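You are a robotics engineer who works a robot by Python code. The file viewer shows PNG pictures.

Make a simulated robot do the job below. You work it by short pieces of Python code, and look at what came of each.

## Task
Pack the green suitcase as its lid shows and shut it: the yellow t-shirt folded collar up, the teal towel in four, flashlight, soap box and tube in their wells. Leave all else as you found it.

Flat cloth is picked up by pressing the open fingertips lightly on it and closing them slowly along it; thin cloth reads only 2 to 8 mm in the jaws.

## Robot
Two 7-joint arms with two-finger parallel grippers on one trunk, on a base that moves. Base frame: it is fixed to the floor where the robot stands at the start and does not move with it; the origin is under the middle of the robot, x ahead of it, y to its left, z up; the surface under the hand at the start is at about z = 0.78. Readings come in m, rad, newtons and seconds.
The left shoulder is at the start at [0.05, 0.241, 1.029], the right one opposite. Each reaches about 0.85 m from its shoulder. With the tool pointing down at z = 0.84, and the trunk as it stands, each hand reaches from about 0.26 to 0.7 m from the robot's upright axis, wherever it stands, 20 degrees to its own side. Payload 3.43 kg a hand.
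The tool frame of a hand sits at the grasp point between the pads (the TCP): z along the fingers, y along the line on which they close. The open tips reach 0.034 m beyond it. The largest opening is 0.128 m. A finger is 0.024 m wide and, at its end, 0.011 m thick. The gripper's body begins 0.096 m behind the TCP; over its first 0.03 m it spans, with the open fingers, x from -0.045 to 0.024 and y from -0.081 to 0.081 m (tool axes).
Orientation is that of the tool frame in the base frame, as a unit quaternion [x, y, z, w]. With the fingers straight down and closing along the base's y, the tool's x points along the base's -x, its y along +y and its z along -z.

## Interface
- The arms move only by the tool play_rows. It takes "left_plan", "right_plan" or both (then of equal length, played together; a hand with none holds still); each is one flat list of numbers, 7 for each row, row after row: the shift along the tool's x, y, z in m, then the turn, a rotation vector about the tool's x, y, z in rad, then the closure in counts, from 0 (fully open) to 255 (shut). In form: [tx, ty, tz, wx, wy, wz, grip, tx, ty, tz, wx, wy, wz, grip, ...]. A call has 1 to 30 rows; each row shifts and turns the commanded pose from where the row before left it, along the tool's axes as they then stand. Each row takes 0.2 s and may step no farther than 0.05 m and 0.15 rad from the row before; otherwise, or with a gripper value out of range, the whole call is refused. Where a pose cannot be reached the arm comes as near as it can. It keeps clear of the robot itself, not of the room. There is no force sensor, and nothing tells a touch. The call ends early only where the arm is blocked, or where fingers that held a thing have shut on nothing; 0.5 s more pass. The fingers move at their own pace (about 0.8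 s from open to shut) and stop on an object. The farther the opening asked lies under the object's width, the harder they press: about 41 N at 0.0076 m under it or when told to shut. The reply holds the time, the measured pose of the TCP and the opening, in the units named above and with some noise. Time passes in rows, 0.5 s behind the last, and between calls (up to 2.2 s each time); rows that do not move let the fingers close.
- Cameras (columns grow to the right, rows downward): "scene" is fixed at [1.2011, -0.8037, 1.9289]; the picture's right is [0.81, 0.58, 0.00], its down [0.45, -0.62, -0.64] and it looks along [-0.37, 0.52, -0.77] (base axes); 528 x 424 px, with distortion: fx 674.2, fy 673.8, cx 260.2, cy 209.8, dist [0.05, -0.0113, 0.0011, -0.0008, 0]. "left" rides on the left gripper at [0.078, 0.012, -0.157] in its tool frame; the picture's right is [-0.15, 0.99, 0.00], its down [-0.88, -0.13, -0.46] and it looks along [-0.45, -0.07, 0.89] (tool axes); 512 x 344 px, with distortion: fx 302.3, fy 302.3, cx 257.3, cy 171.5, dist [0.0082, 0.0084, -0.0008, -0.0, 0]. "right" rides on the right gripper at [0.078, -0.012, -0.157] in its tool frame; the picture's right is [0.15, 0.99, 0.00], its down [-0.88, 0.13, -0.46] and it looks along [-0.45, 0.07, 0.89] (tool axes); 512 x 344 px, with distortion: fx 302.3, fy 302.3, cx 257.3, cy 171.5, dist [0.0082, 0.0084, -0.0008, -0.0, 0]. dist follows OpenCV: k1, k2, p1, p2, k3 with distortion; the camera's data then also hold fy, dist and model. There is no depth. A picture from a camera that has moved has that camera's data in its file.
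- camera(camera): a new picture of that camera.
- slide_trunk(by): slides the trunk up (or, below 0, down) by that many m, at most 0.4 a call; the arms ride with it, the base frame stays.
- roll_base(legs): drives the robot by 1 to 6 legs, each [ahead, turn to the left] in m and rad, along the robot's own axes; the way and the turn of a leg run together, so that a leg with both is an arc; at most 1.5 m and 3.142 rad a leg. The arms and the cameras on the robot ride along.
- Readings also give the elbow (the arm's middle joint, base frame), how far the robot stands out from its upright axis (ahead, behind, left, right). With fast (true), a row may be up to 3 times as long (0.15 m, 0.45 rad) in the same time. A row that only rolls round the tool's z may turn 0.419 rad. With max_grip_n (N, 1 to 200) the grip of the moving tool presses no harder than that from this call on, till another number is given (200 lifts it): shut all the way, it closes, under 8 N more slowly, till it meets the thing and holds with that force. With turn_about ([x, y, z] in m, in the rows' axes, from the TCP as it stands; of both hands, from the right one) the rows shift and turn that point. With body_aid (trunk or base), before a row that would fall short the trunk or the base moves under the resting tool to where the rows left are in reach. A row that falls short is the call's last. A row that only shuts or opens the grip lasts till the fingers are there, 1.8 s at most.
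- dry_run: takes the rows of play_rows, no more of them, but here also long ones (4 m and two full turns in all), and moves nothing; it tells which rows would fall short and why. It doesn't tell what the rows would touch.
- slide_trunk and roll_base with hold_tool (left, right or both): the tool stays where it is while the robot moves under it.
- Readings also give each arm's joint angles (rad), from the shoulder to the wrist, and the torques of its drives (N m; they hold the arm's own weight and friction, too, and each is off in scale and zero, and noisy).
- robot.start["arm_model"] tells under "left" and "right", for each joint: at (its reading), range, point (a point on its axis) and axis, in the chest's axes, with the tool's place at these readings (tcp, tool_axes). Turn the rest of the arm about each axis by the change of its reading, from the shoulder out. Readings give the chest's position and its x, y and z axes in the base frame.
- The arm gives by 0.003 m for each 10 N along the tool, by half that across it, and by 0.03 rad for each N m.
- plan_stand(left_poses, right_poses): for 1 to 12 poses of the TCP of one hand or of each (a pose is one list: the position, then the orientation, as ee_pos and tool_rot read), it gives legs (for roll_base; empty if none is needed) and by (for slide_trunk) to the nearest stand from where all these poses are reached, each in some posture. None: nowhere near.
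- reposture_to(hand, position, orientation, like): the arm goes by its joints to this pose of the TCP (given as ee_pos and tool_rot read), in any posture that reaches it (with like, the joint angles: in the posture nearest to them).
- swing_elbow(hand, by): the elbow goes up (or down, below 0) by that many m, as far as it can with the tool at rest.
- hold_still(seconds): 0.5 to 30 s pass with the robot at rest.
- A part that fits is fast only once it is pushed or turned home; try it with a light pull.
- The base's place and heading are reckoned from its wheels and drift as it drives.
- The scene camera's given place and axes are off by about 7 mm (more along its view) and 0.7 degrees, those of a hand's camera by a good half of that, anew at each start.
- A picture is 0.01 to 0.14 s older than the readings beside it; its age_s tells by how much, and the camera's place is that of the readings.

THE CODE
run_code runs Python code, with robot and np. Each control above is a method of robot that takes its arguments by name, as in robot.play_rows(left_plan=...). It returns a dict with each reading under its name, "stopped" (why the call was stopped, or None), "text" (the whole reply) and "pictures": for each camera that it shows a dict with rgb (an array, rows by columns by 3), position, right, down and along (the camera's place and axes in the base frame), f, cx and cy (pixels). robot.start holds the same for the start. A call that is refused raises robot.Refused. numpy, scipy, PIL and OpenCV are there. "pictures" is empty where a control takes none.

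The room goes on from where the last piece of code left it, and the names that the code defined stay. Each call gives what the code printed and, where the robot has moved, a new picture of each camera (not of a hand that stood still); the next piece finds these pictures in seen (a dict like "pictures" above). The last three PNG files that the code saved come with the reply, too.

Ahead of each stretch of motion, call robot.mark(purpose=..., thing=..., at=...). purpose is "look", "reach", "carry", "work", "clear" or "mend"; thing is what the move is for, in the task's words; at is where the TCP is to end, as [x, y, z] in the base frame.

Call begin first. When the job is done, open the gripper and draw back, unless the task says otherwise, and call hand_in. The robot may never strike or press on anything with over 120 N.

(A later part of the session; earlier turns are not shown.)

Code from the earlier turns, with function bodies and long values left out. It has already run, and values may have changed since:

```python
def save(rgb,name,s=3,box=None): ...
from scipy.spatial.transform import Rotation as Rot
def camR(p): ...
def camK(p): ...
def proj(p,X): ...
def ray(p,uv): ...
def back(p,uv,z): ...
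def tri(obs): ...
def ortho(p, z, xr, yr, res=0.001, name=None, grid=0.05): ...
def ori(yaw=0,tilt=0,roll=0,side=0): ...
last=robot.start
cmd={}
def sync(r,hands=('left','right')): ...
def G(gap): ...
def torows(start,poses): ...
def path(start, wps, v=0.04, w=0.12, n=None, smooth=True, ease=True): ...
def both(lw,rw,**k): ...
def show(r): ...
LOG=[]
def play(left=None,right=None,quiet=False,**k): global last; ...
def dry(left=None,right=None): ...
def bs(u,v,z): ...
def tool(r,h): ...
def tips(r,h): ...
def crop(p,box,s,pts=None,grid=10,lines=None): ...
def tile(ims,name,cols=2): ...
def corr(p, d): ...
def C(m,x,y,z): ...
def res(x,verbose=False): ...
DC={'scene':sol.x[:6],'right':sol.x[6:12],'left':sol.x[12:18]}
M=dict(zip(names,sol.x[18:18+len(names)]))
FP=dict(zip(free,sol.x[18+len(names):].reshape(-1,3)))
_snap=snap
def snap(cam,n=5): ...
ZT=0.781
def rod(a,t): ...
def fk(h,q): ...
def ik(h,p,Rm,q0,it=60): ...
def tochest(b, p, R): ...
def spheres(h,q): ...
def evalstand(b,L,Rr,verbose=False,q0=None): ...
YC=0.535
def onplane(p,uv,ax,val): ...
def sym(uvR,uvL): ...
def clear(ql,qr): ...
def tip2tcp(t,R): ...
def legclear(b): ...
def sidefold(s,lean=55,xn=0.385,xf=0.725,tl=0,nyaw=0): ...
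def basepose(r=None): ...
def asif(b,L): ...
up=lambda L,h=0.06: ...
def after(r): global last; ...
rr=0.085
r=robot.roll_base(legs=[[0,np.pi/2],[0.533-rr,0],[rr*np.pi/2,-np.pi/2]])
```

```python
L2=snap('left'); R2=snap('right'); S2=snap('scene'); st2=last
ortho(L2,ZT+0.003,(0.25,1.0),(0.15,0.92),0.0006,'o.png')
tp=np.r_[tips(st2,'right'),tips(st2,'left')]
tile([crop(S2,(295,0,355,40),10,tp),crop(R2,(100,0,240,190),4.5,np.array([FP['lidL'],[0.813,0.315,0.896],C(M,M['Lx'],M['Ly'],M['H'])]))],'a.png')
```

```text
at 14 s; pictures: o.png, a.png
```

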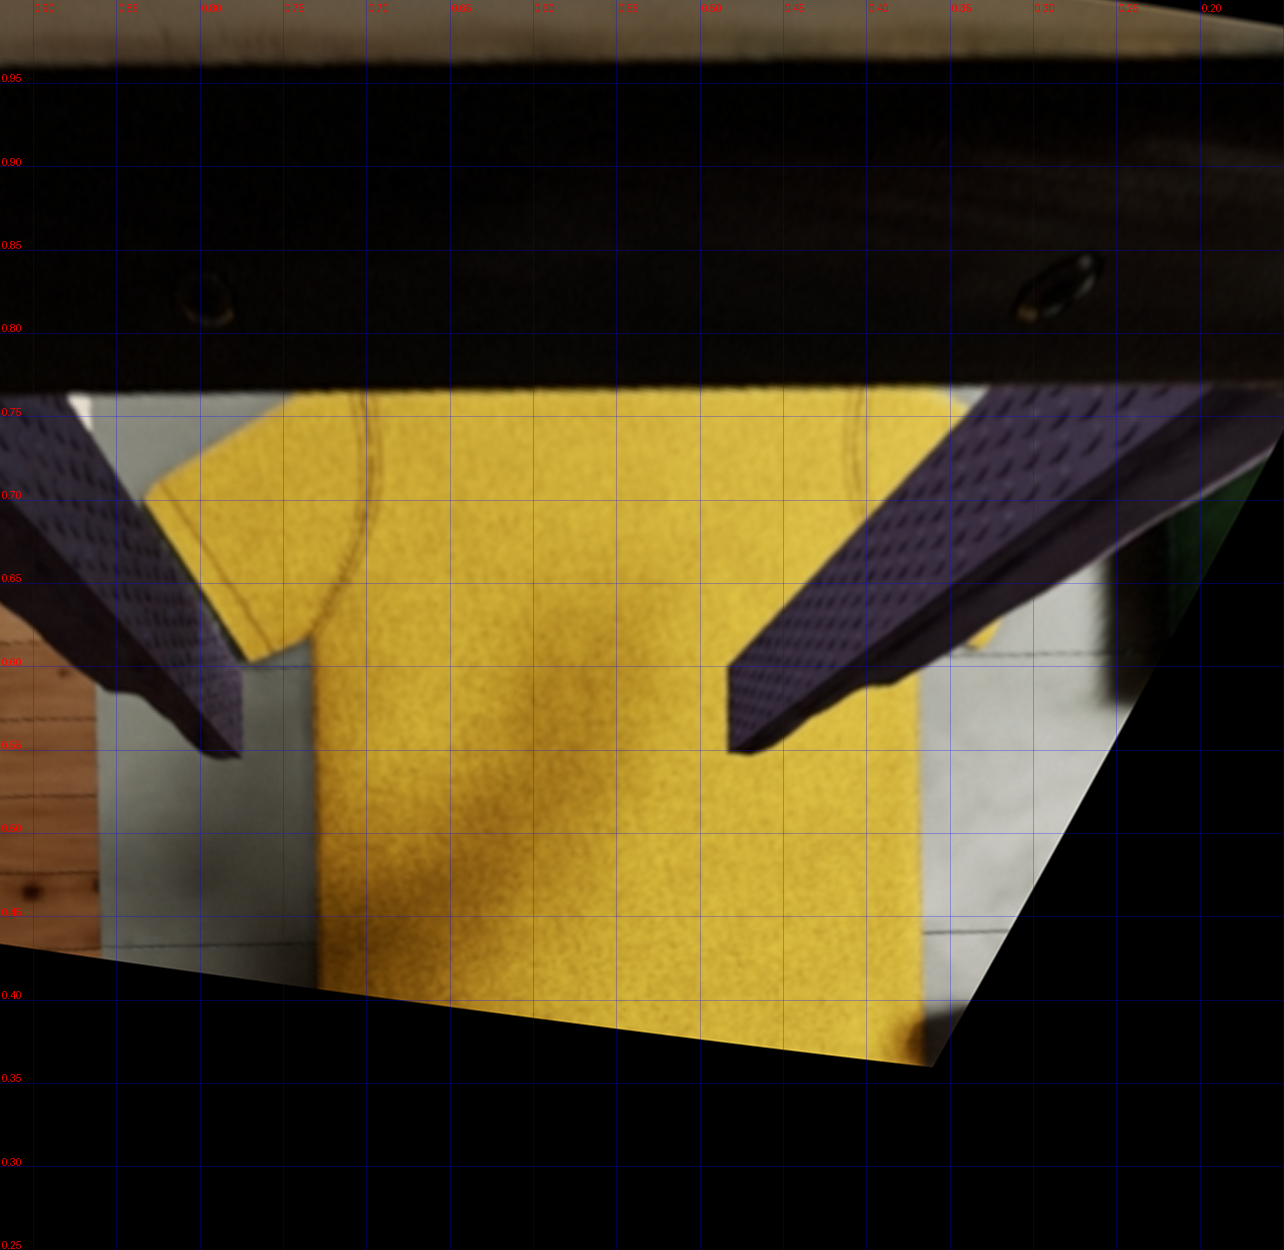

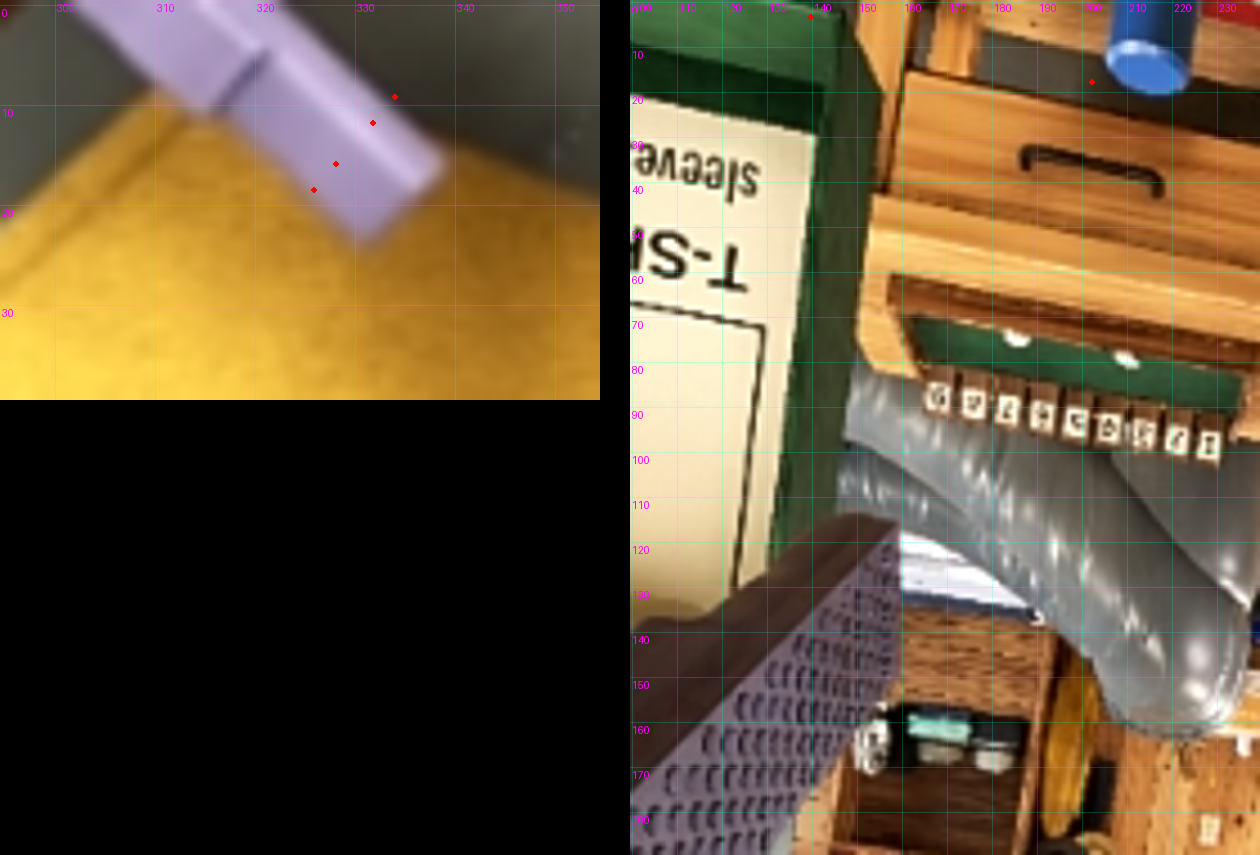

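```python
ODO=np.array([0.0225,-0.0135,-0.002])
def o2w(p,R=None):
    B=Rot.from_euler('z',ODO[2]); q=B.apply(np.array(p,float))+[ODO[0],ODO[1],0]
    return q if R is None else (q,B*R)
def w2o(p): return Rot.from_euler('z',-ODO[2]).apply(np.array(p,float)-[ODO[0],ODO[1],0])
def tool(r,h): return o2w(r[h+'_ee_pos'],Rot.from_quat(r[h+'_tool_rot']))
def sync(r,hands=('left','right')):
    for h in hands: cmd[h]=(*tool(r,h),cmd[h][2])
def setodo(new):
    global ODO
    old={h:(w2o(cmd[h][0]),Rot.from_euler('z',-ODO[2])*cmd[h][1],cmd[h][2]) for h in cmd}
    ODO=np.array(new,float)
    for h in cmd: cmd[h]=(*o2w(old[h][0],old[h][1]),old[h][2])
def basepose(r=None):
    r=r or last; b=r['robot x, y, heading']; c=o2w(r['chest position']); return (c[0],c[1],np.degrees(b[2]+ODO[2]),c[2])
def show(r):
    for h in ('left','right'):
        p,R=tool(r,h); e=(cmd[h][1].inv()*R).magnitude()
        print(h,'pos',p,'err',np.round((p-cmd[h][0])*1000,1),'rot err %.3f'%e,'gap',r[h+'_finger_gap'],'q',r[h+'_joint angles'])
    print('t',r['time'],'stopped',r['stopped'],'base',np.round(basepose(r),3))
def world(p,cam):
    q=corr(p,DC[cam]); q['raw']=p; q['cam']=cam
    if cam!='scene':
        B=Rot.from_euler('z',ODO[2]); q['position']=o2w(q['position'])
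        for k in ('right','down','along'): q[k]=B.apply(q[k])
    return q
def snap(cam,n=4): return world(_snap(cam,n),cam)
def mark(purpose,thing,at): robot.mark(purpose=purpose,thing=thing,at=[float(a) for a in w2o(at)])
sync(last); print(basepose())
g0=G(0.05)
lw=[([0.43,0.48,0.99],ori(),g0*0.7),([0.378,0.387,0.93],ori(),g0)]
rw=[([0.68,0.32,1.01],ori(0,15),g0*0.7),([0.722,0.302,0.93],ori(),g0)]
a,b=both(lw,rw)
r=dry(a+[([0.378,0.387,0.815],ori(),g0)],b+[([0.722,0.302,0.815],ori(),g0)])
if r.get('every row is in reach'):
    mark('reach','yellow t-shirt',[0.722,0.302,0.815]); play(a,b)
    L3=snap('left');R3=snap('right');S3=snap('scene')
    ortho(L3,ZT+0.002,(0.25,0.6),(0.15,0.6),0.0005,'ol.png'); ortho(R3,ZT+0.002,(0.58,0.93),(0.1,0.55),0.0005,'or.png')
```

```text
(np.float64(0.08237748168163934), np.float64(0.5251813224787593), np.float64(0.5156620156177408), np.float64(1.0986))
every row is in reach
at 14 s; pictures: scene
```

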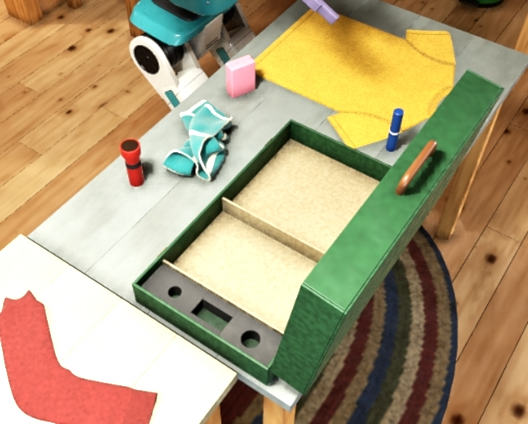

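```python
def okdry(*a,**k): return dry(*a,**k)['text'].strip().startswith('every row is in reach')
mark('reach','yellow t-shirt',[0.722,0.302,0.815]); play(a,b)
L3=snap('left');R3=snap('right');S3=snap('scene'); st3=last
ortho(L3,ZT+0.002,(0.25,0.6),(0.15,0.6),0.0005,'ol.png'); ortho(R3,ZT+0.002,(0.58,0.93),(0.1,0.55),0.0005,'or.png')
tp=np.r_[tips(st3,'right'),tips(st3,'left')]
crop(S3,(215,20,415,160),6,tp).save('a.png')
```

```text
left pos [0.3772 0.3863 0.9296] err [-0.8 -0.7 -0.4] rot err 0.003 gap 0.05 q [1.998, -0.222, -1.696, 1.578, -1.145, 1.361, -1.424]
right pos [0.722  0.302  0.9299] err [ 0.   0.  -0.1] rot err 0.003 gap 0.05 q [1.822, 0.255, -2.037, 0.628, -1.107, 1.545, -2.824]
t 17.0 stopped None base [0.082 0.525 0.401 1.099]
at 17 s; pictures: scene, right, left, ol.png, or.png, a.png
```

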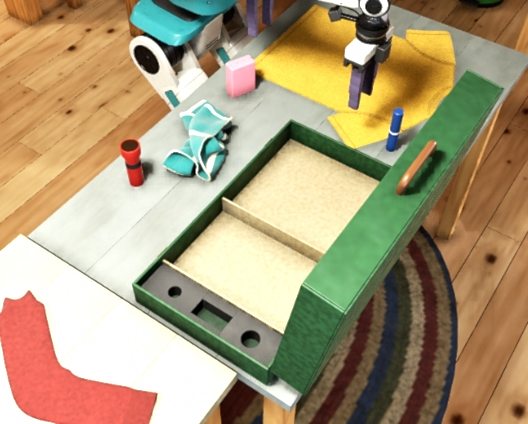

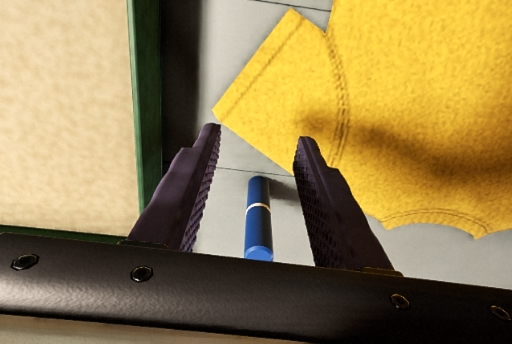

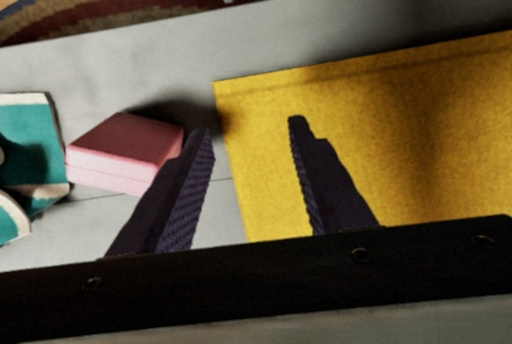

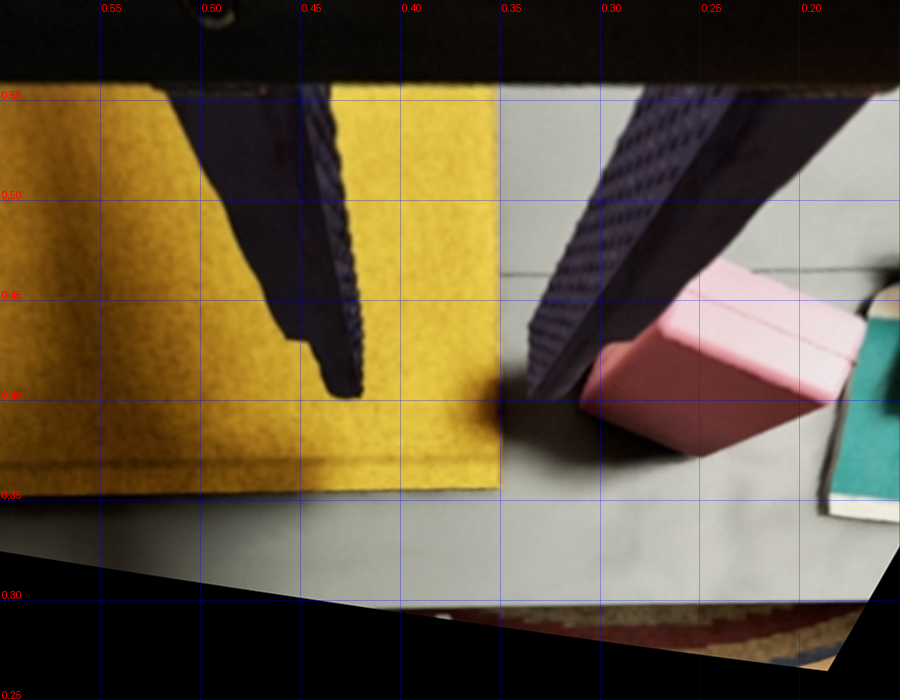

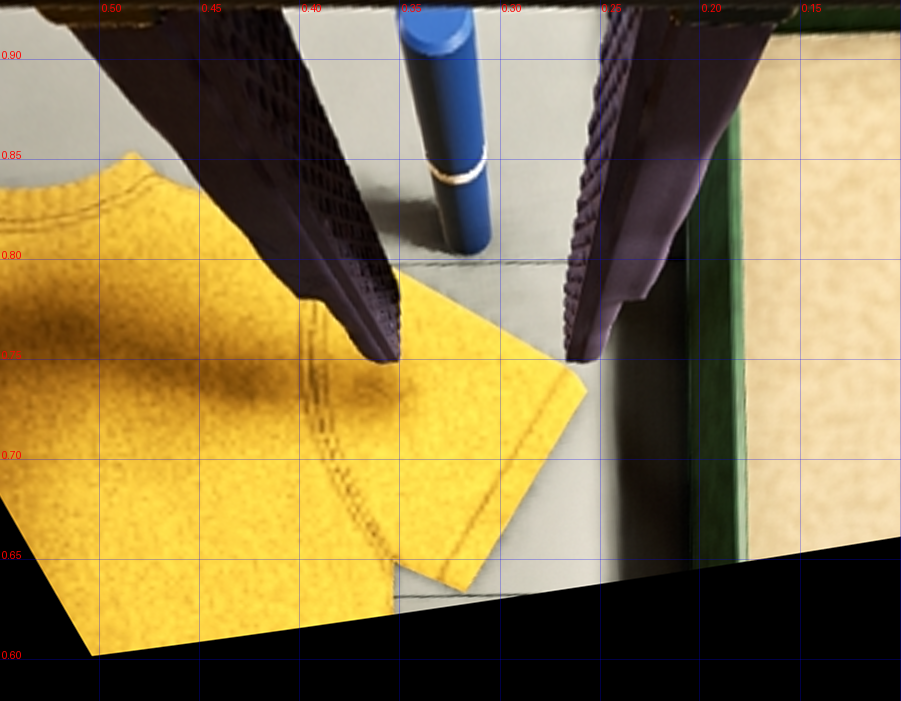

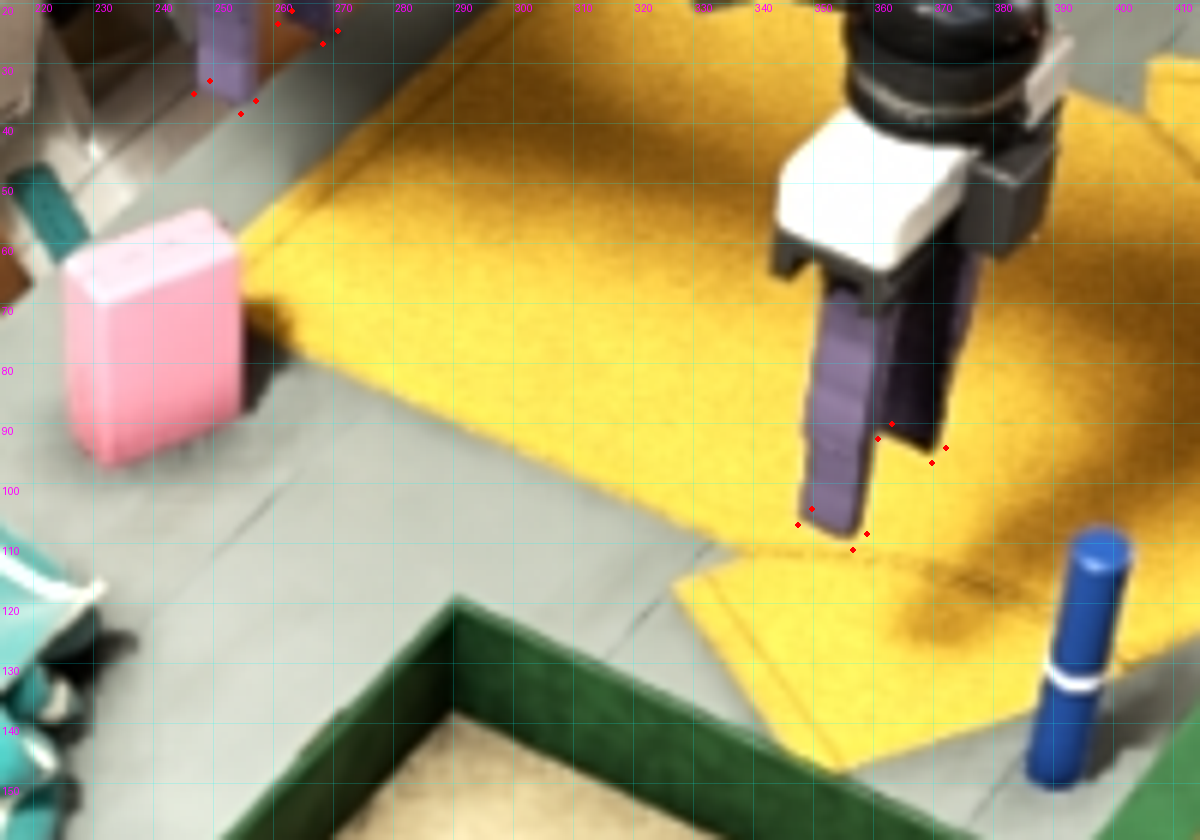

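```python
a,b=both([([0.378,0.386,0.826],ori(),g0)],[([0.725,0.299,0.826],ori(),g0)],v=0.035)
for z in (0.820,0.8155):
    a.append((np.array([0.378,0.386,z]),ori(),g0)); b.append((np.array([0.725,0.299,z]),ori(),g0))
r=play(a,b)
print(r['left_joint torques'],r['right_joint torques']); print(st3['left_joint torques'],st3['right_joint torques'])
```

```text
left pos [0.3778 0.3859 0.8163] err [-0.2 -0.1  0.8] rot err 0.002 gap 0.05 q [1.815, -0.286, -1.902, 1.587, -1.321, 1.175, -1.368]
right pos [0.7248 0.2988 0.8166] err [-0.2 -0.2  1.1] rot err 0.002 gap 0.05 q [1.63, 0.258, -2.04, 0.623, -1.161, 1.36, -2.826]
t 18.6 stopped None base [0.082 0.525 0.401 1.099]
[10.09, 3.45, 4.54, -0.9, -0.42, -0.28, 0.05] [16.09, 0.19, 3.14, -2.39, 0.0, -0.11, 0.02]
[10.19, 6.62, 5.6, -1.56, -0.28, -0.12, 0.0] [17.55, 0.35, 3.53, -2.38, -0.01, 0.0, 0.03]
at 19 s; pictures: scene, right, left
```

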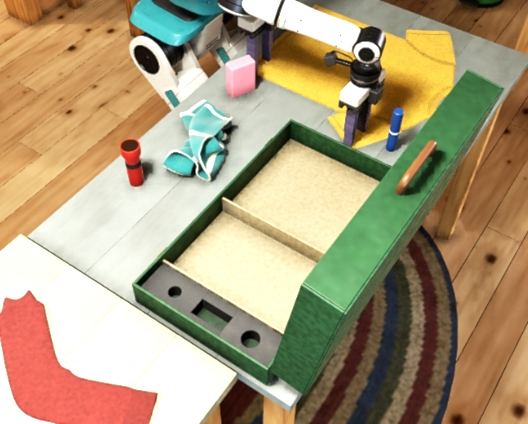

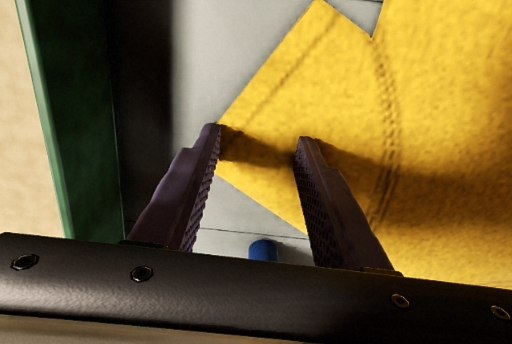

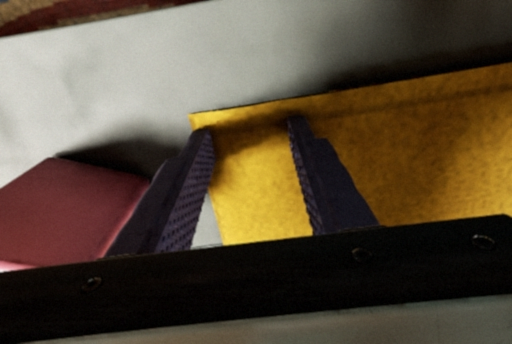

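```python
def pinch(h,keep,dz=-0.0005,n=8,gend=0.014):
    # keep: world direction from the TCP to the finger that is to stay put (or None)
    p,R,g=cmd[h]; gap0=0.1282*(1-g/255); gaps=list(np.linspace(gap0,gend,n+1)[1:])+[0,0]; out=[]; prev=gap0
    k=np.zeros(3) if keep is None else np.array(keep,float)
    for gp in gaps:
        out.append((p+k*(gap0-max(prev,0.005))/2+[0,0,dz],R,G(gp))); prev=gp
    return out
mark('work','yellow t-shirt',[0.725,0.32,0.815])
r=play(pinch('left',[0,1,0]),pinch('right',[0,1,0]))
L4=snap('left',2);R4=snap('right',2);S4=snap('scene',2)
tile([crop(L4,(150,60,400,260),3,grid=0),crop(R4,(150,30,400,230),3,grid=0)],'a.png')
```

```text
left pos [0.3772 0.4067 0.8165] err [-0.8 -1.8  1.5] rot err 0.004 gap 0.0047 q [1.841, -0.23, -1.922, 1.67, -1.325, 1.145, -1.354]
right pos [0.7253 0.3208 0.8164] err [ 0.3 -0.7  1.4] rot err 0.005 gap 0.0043 q [1.62, 0.206, -2.033, 0.59, -1.161, 1.37, -2.803]
t 21.7 stopped None base [0.082 0.525 0.401 1.099]
at 22 s; pictures: scene, right, left, a.png
```

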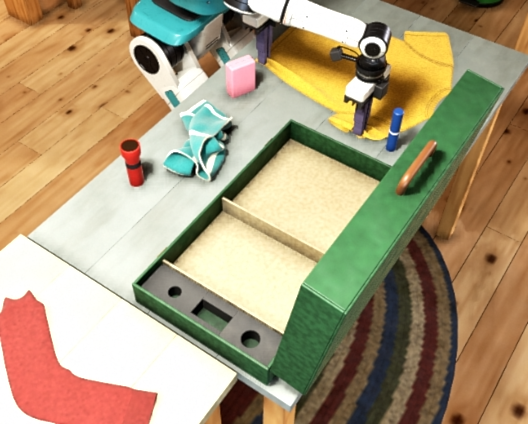

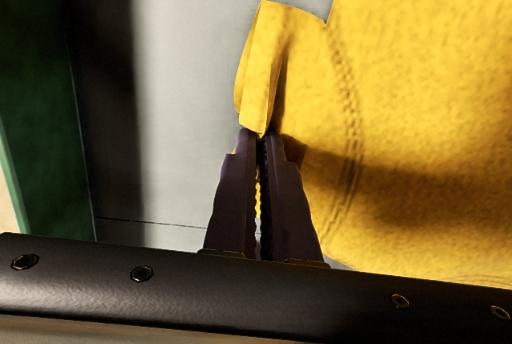

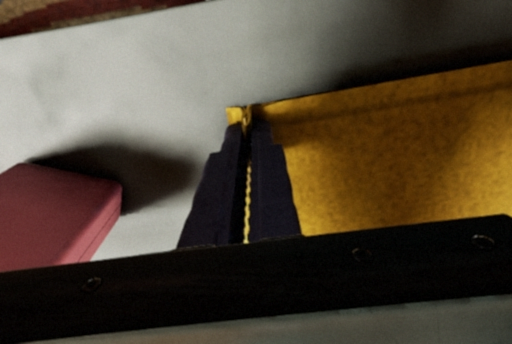

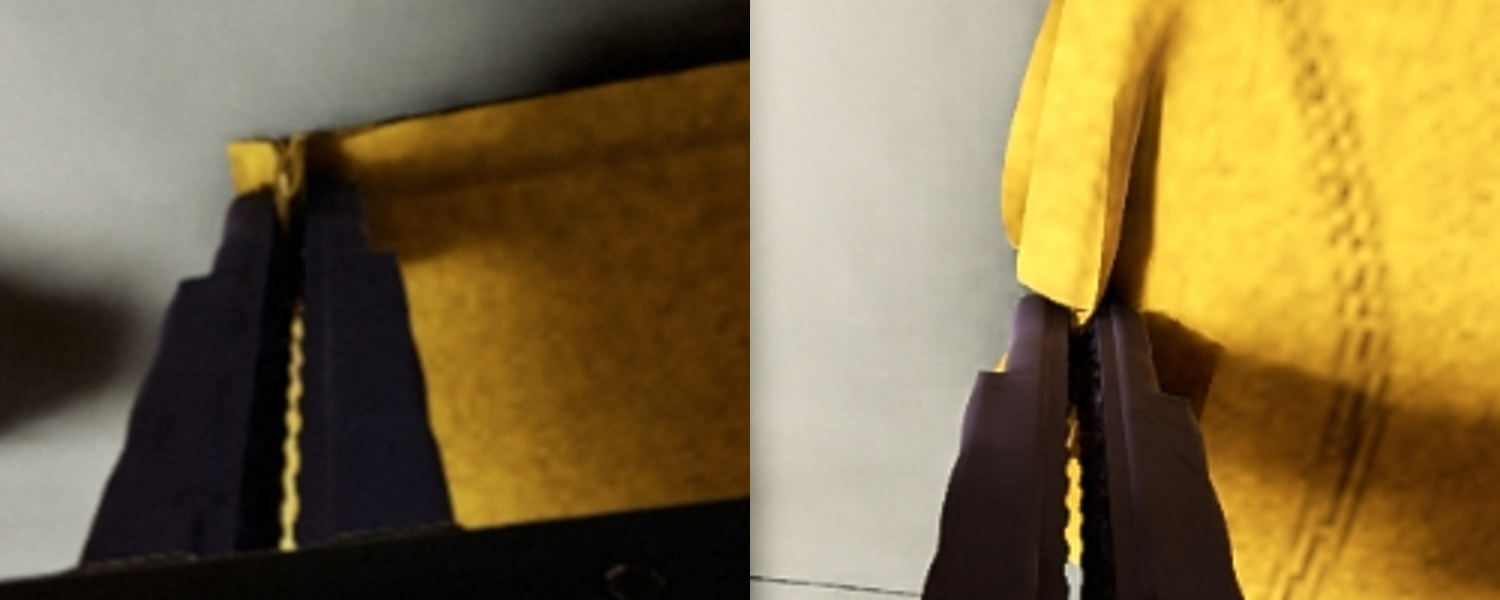

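```python
ortho(S4,ZT+0.002,(0.25,1.0),(0.15,0.92),0.0007,'o.png')
crop(S4,(230,0,470,160),6,grid=0).save('a.png')
```

```text
at 22 s; pictures: o.png, a.png
```

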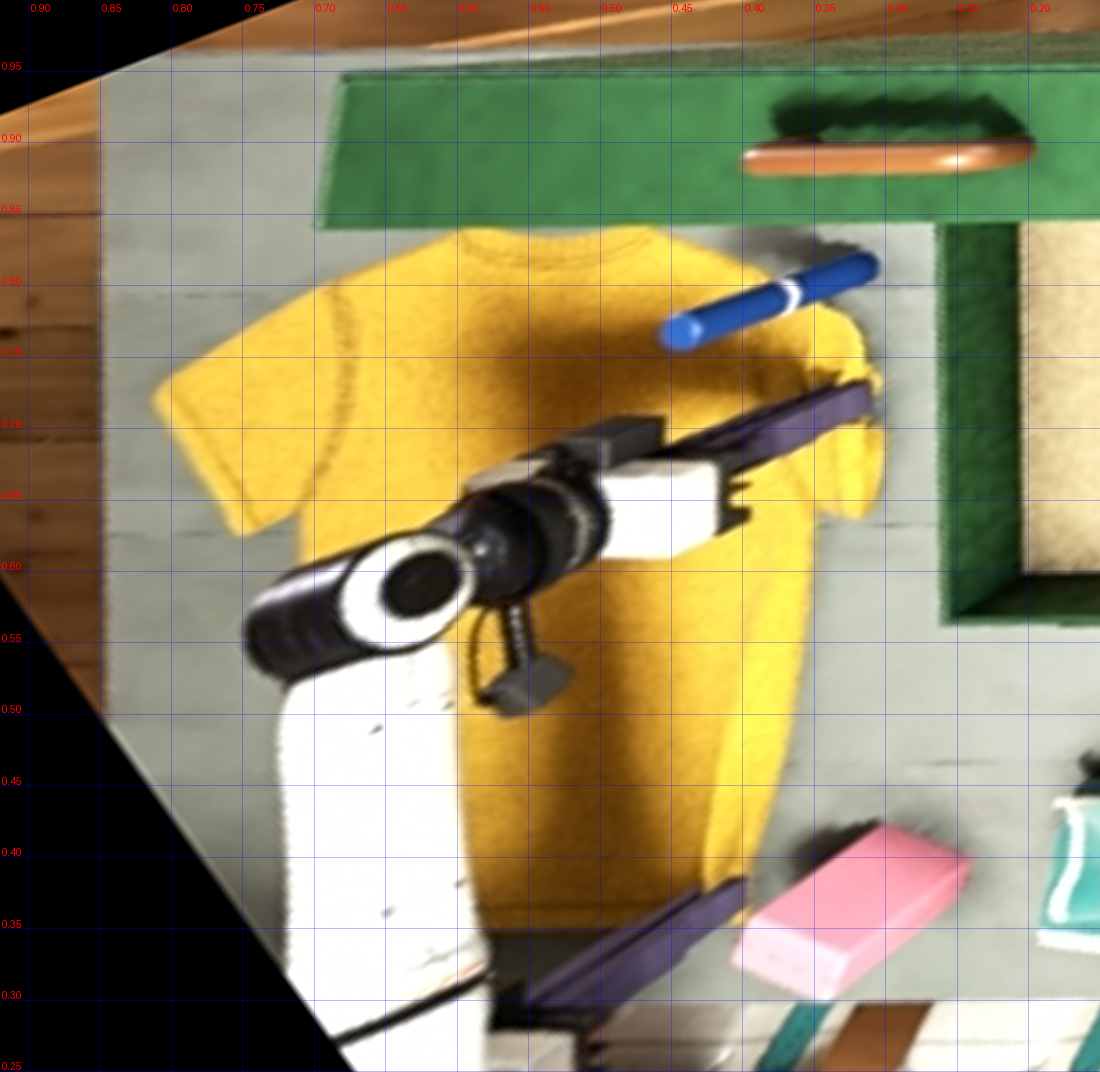

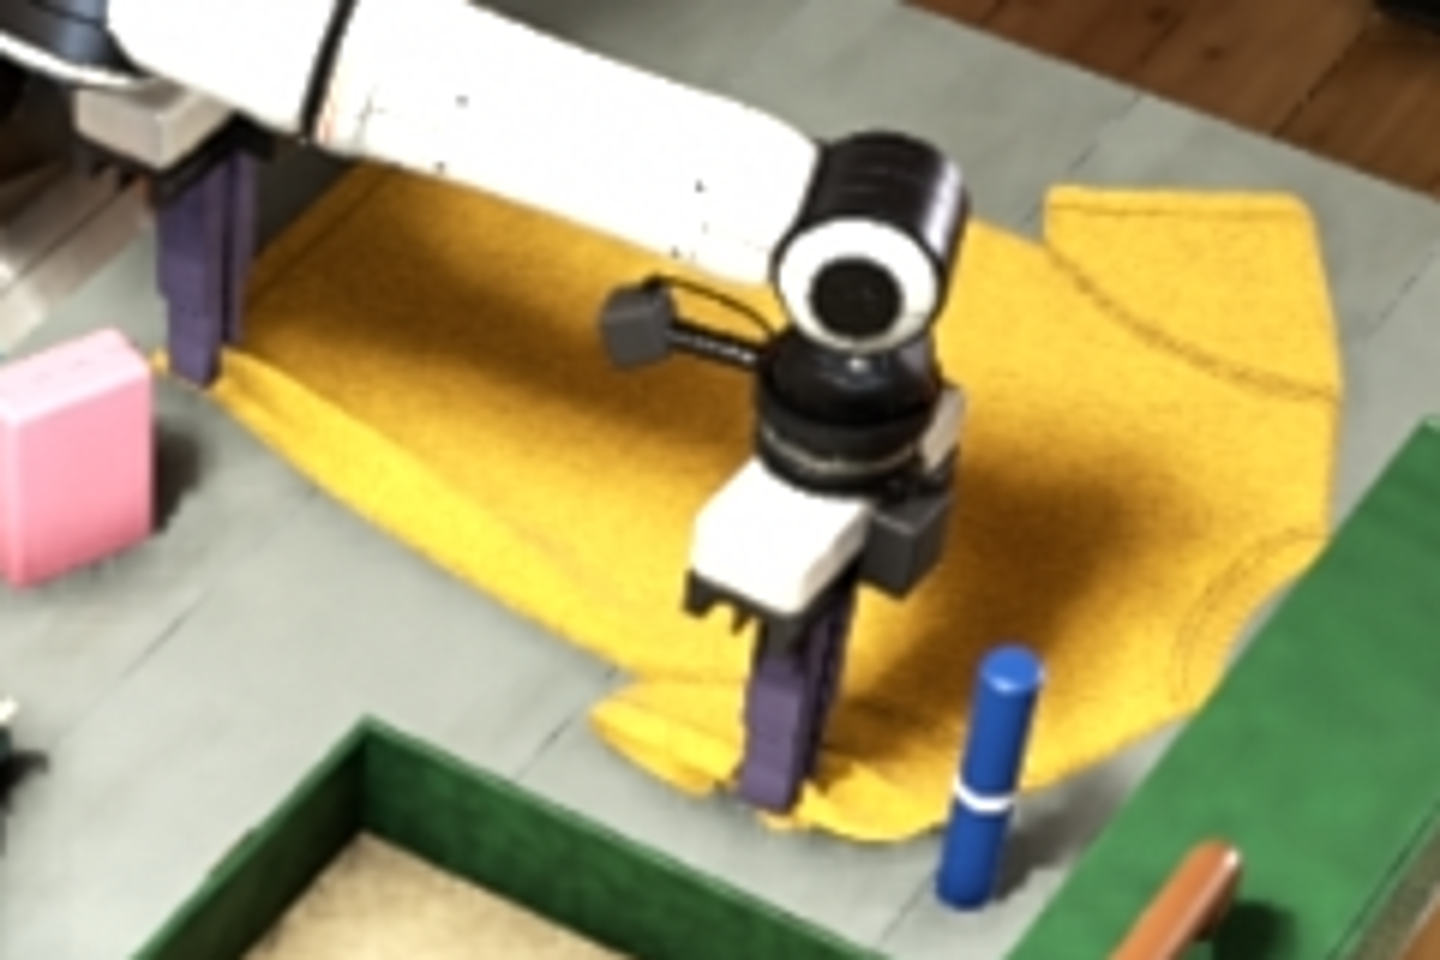

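```python
def smooth(u): u=np.clip(u,0,1); return u*u*(3-2*u)
def tipof(c): return c[0]+c[1].apply([0,0,0.034])
def arc(t0,t1,u,hfac=1.0,lift=0.0,blend=0.55):
    # from tip place t0 to t1 over a rounded gable
    t0=np.array(t0);t1=np.array(t1); r=np.linalg.norm((t1-t0)[:2])/2
    s=(1-np.cos(np.pi*u))/2; zc=np.sin(np.pi*u); zt=1-abs(2*s-1)
    z=r*hfac*(blend*zc+(1-blend)*zt)+lift*np.sin(np.pi*u)
    return t0+(t1-t0)*s+[0,0,z]
def foldrows(h,t1,Rf,N=20,**k):
    t0=tipof(cmd[h]); out=[]
    for i in range(1,N+1):
        u=i/N; u=0.6*u+0.4*smooth(u); R=Rf(u); out.append((tip2tcp(arc(t0,t1,u,**k),R),R,255))
    return out
a=foldrows('left',[0.378,0.449,ZT+0.017],lambda u: ori(side=-52*smooth((u-0.1)/0.9)),lift=0.012)
b=foldrows('right',[0.725,0.536,ZT+0.018],lambda u: ori(0,12*smooth(u)),hfac=0.92)
if okdry(a,b):
    mark('work','yellow t-shirt',b[-1][0]); play(a,b)
    S5=snap('scene',2); crop(S5,(230,0,470,160),6,grid=0).save('a.png'); ortho(S5,ZT+0.005,(0.25,1.0),(0.15,0.92),0.0007,'o.png')
```

```text
every row is in reach
left pos [0.3777 0.4756 0.819 ] err [-0.3 -0.2  0.1] rot err 0.006 gap 0.0047 q [1.513, 0.648, -2.033, 2.25, -2.187, 0.33, -1.265]
right pos [0.7182 0.5356 0.8321] err [ 0.3 -0.4 -0.2] rot err 0.007 gap 0.0032 q [1.663, -0.161, -2.061, 0.625, -1.241, 1.21, -2.379]
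t 26.2 stopped None base [0.082 0.525 0.401 1.098]
at 26 s; pictures: scene, right, left, a.png, o.png
```

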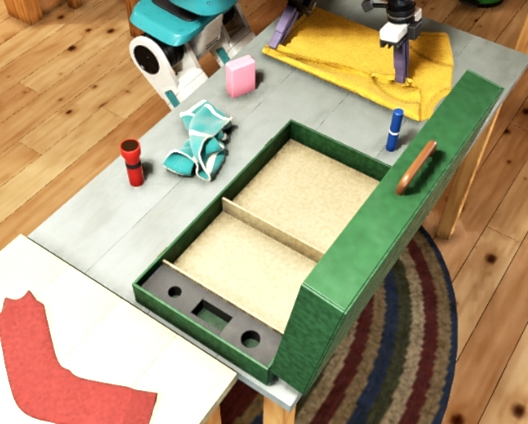

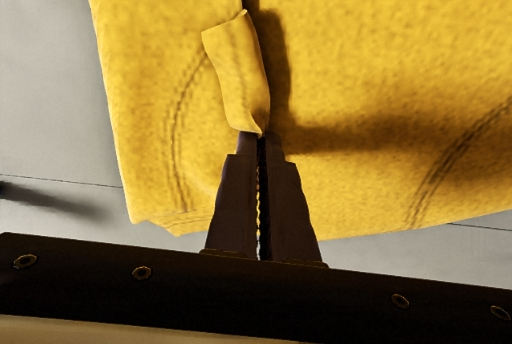

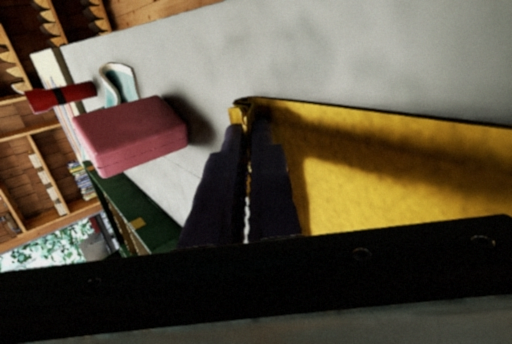

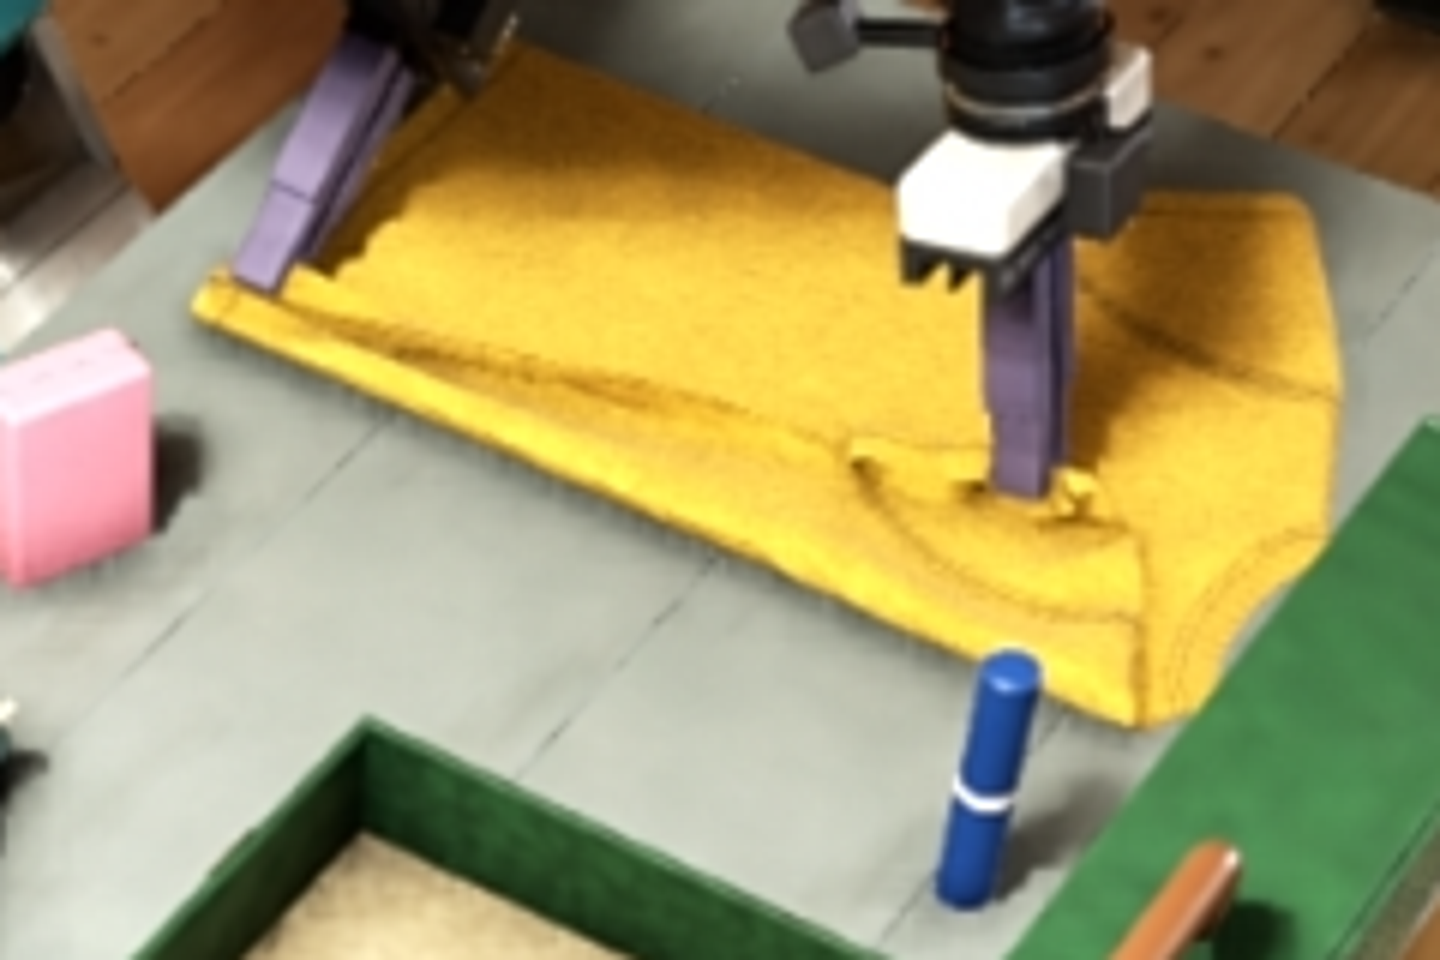

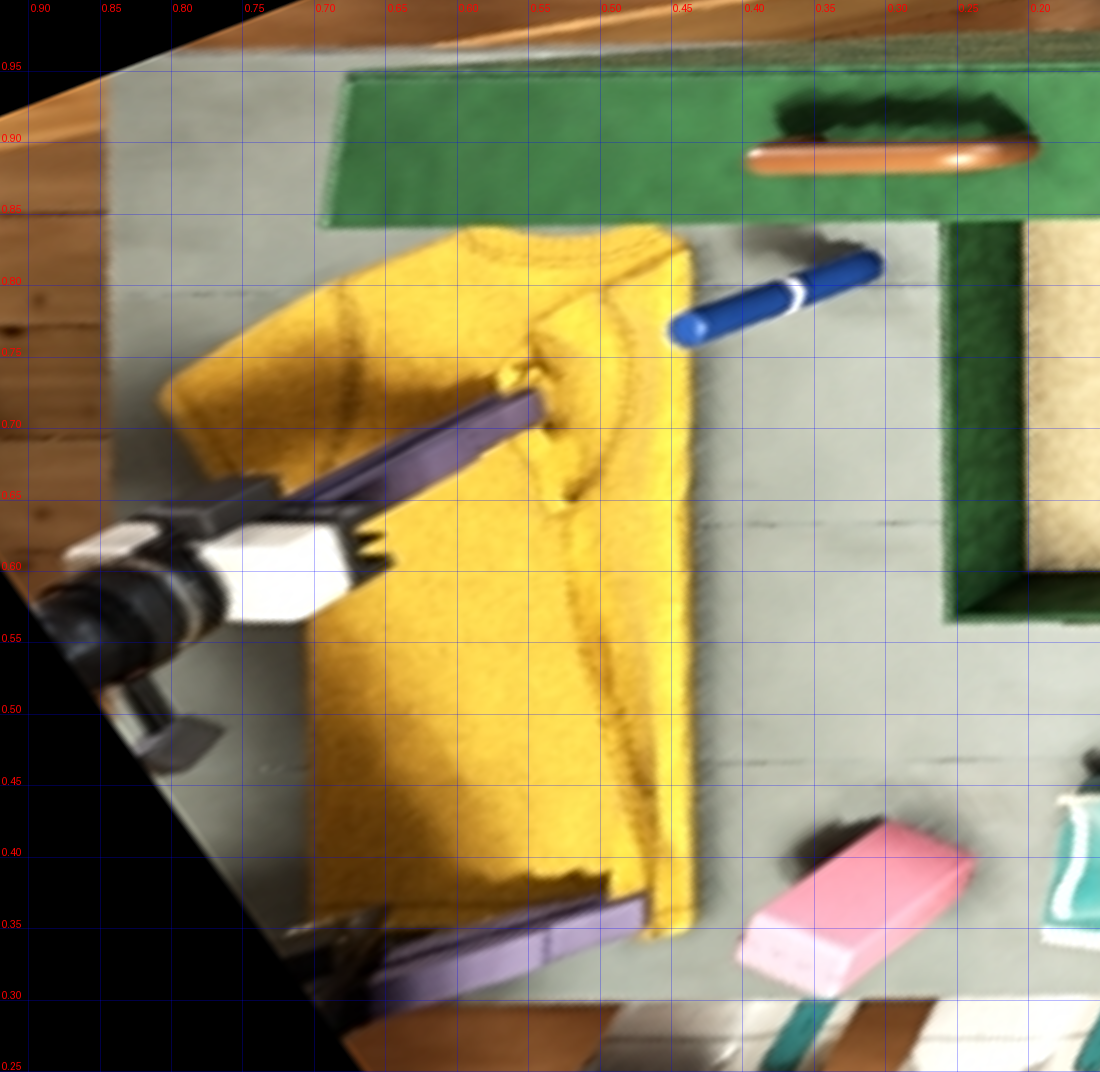

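```python
p,R,_=cmd['left']; upv=R.apply([0,-1,0]); ax=R.apply([0,0,1]); print(upv,ax)
a=[(p+upv*0.004,R,G(0.016)),(p+upv*0.010,R,G(0.028)),(p+upv*0.013,R,G(0.03)),(p+upv*0.013,R,G(0.03))]
a+=path(a[-1],[(p+upv*0.008-ax*0.04,R,G(0.03)),([0.385,0.56,0.90],ori(side=-25),G(0.05))],v=0.02,w=0.1)
p,R,_=cmd['right']
b=[(p,R,G(0.016)),(p,R,G(0.035)),(p,R,G(0.05)),(p,R,G(0.05))]
b+=path(b[-1],[(p+[-0.004,0.02,0.012],ori(0,15),G(0.05)),([0.66,0.50,0.93],ori(0,10),G(0.05))],v=0.02,n=len(a)-4)
if okdry(a,b):
    mark('clear','yellow t-shirt',b[-1][0]); play(a,b)
    S5=snap('scene',2); crop(S5,(230,0,470,160),6,grid=0).save('a.png'); ortho(S5,ZT+0.005,(0.25,1.0),(0.15,0.92),0.0007,'o.png')
```

```text
[ 0.     -0.6157  0.788 ] [ 0.     -0.788  -0.6157]
every row is in reach
left pos [0.3849 0.5595 0.9003] err [-0.1 -0.5  0.3] rot err 0.005 gap 0.0508 q [2.131, 0.621, -2.077, 2.335, -1.318, 0.726, -1.614]
right pos [0.66   0.5003 0.9303] err [0.  0.3 0.3] rot err 0.004 gap 0.05 q [1.972, 0.087, -2.049, 1.145, -1.161, 1.267, -2.192]
t 29.5 stopped None base [0.082 0.525 0.401 1.099]
at 30 s; pictures: scene, right, left, a.png, o.png
```

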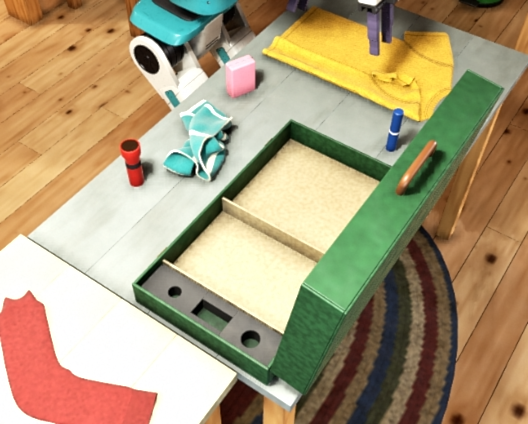

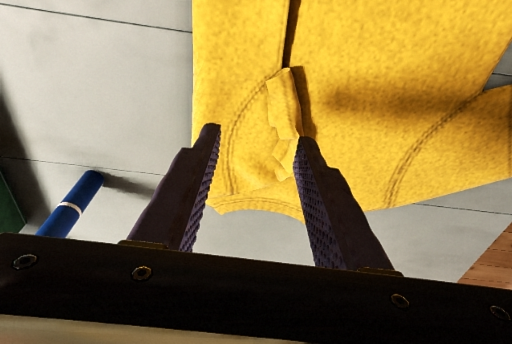

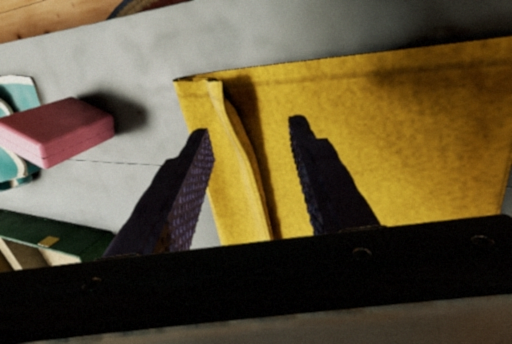

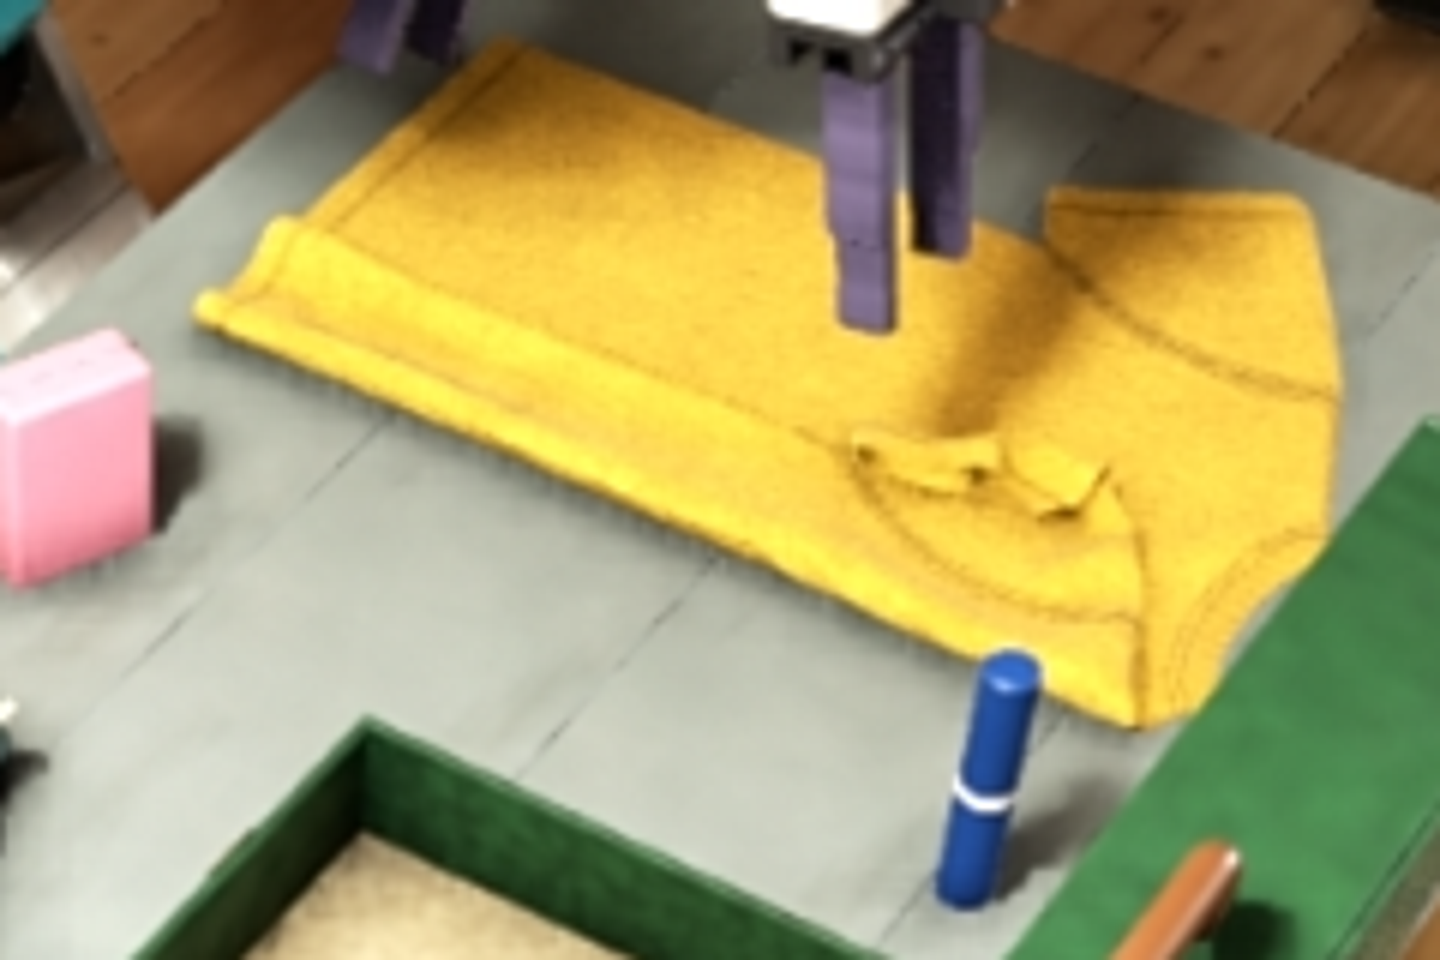

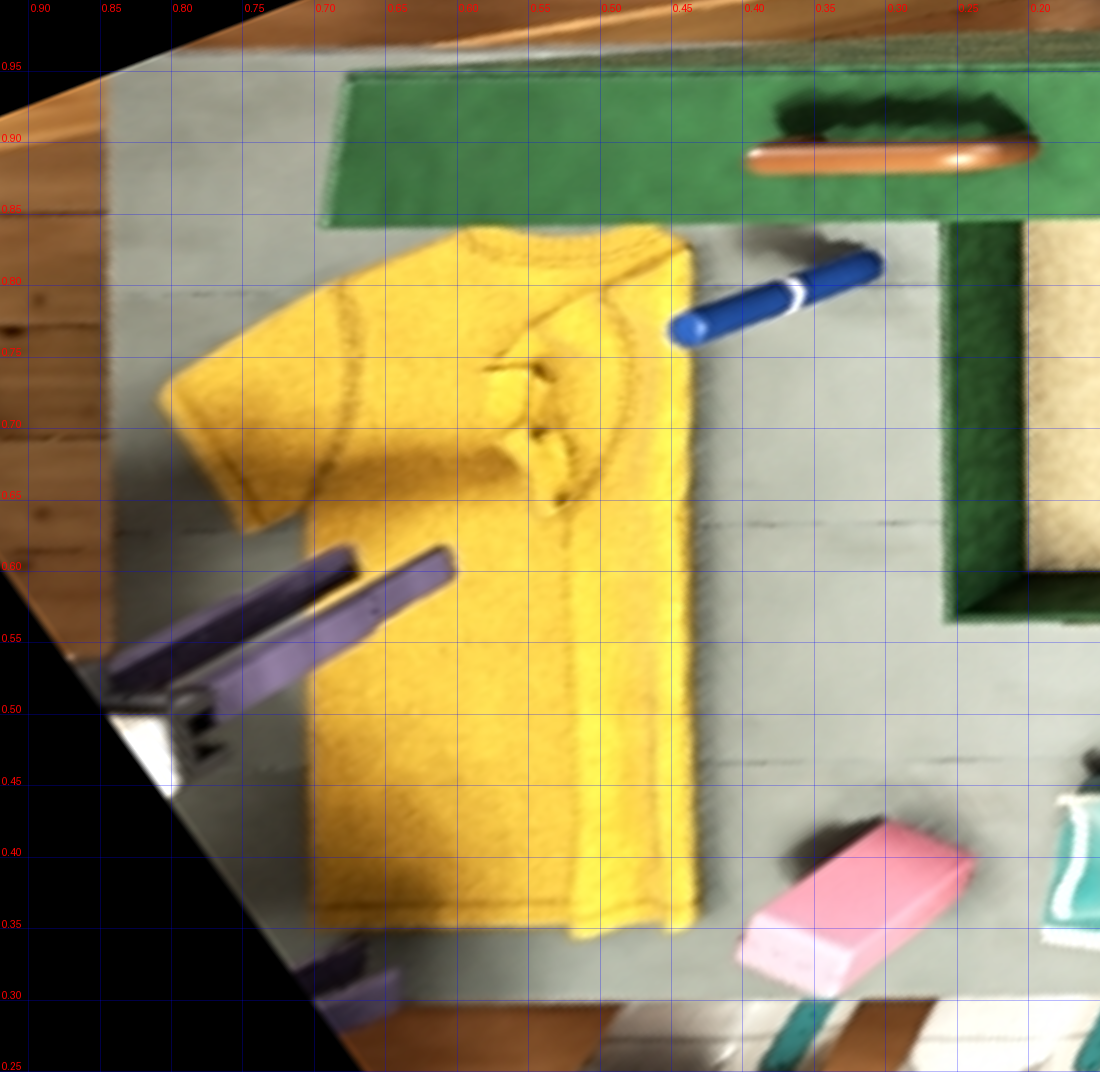

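```python
L5=snap('left');R5=snap('right')
crop(R5,(180,20,400,230),6).save('a.png'); crop(L5,(150,40,400,250),5).save('b.png')
ortho(L5,ZT+0.002,(0.3,0.55),(0.38,0.78),0.0004,'ol.png')
```

```text
at 30 s; pictures: a.png, b.png, ol.png
```

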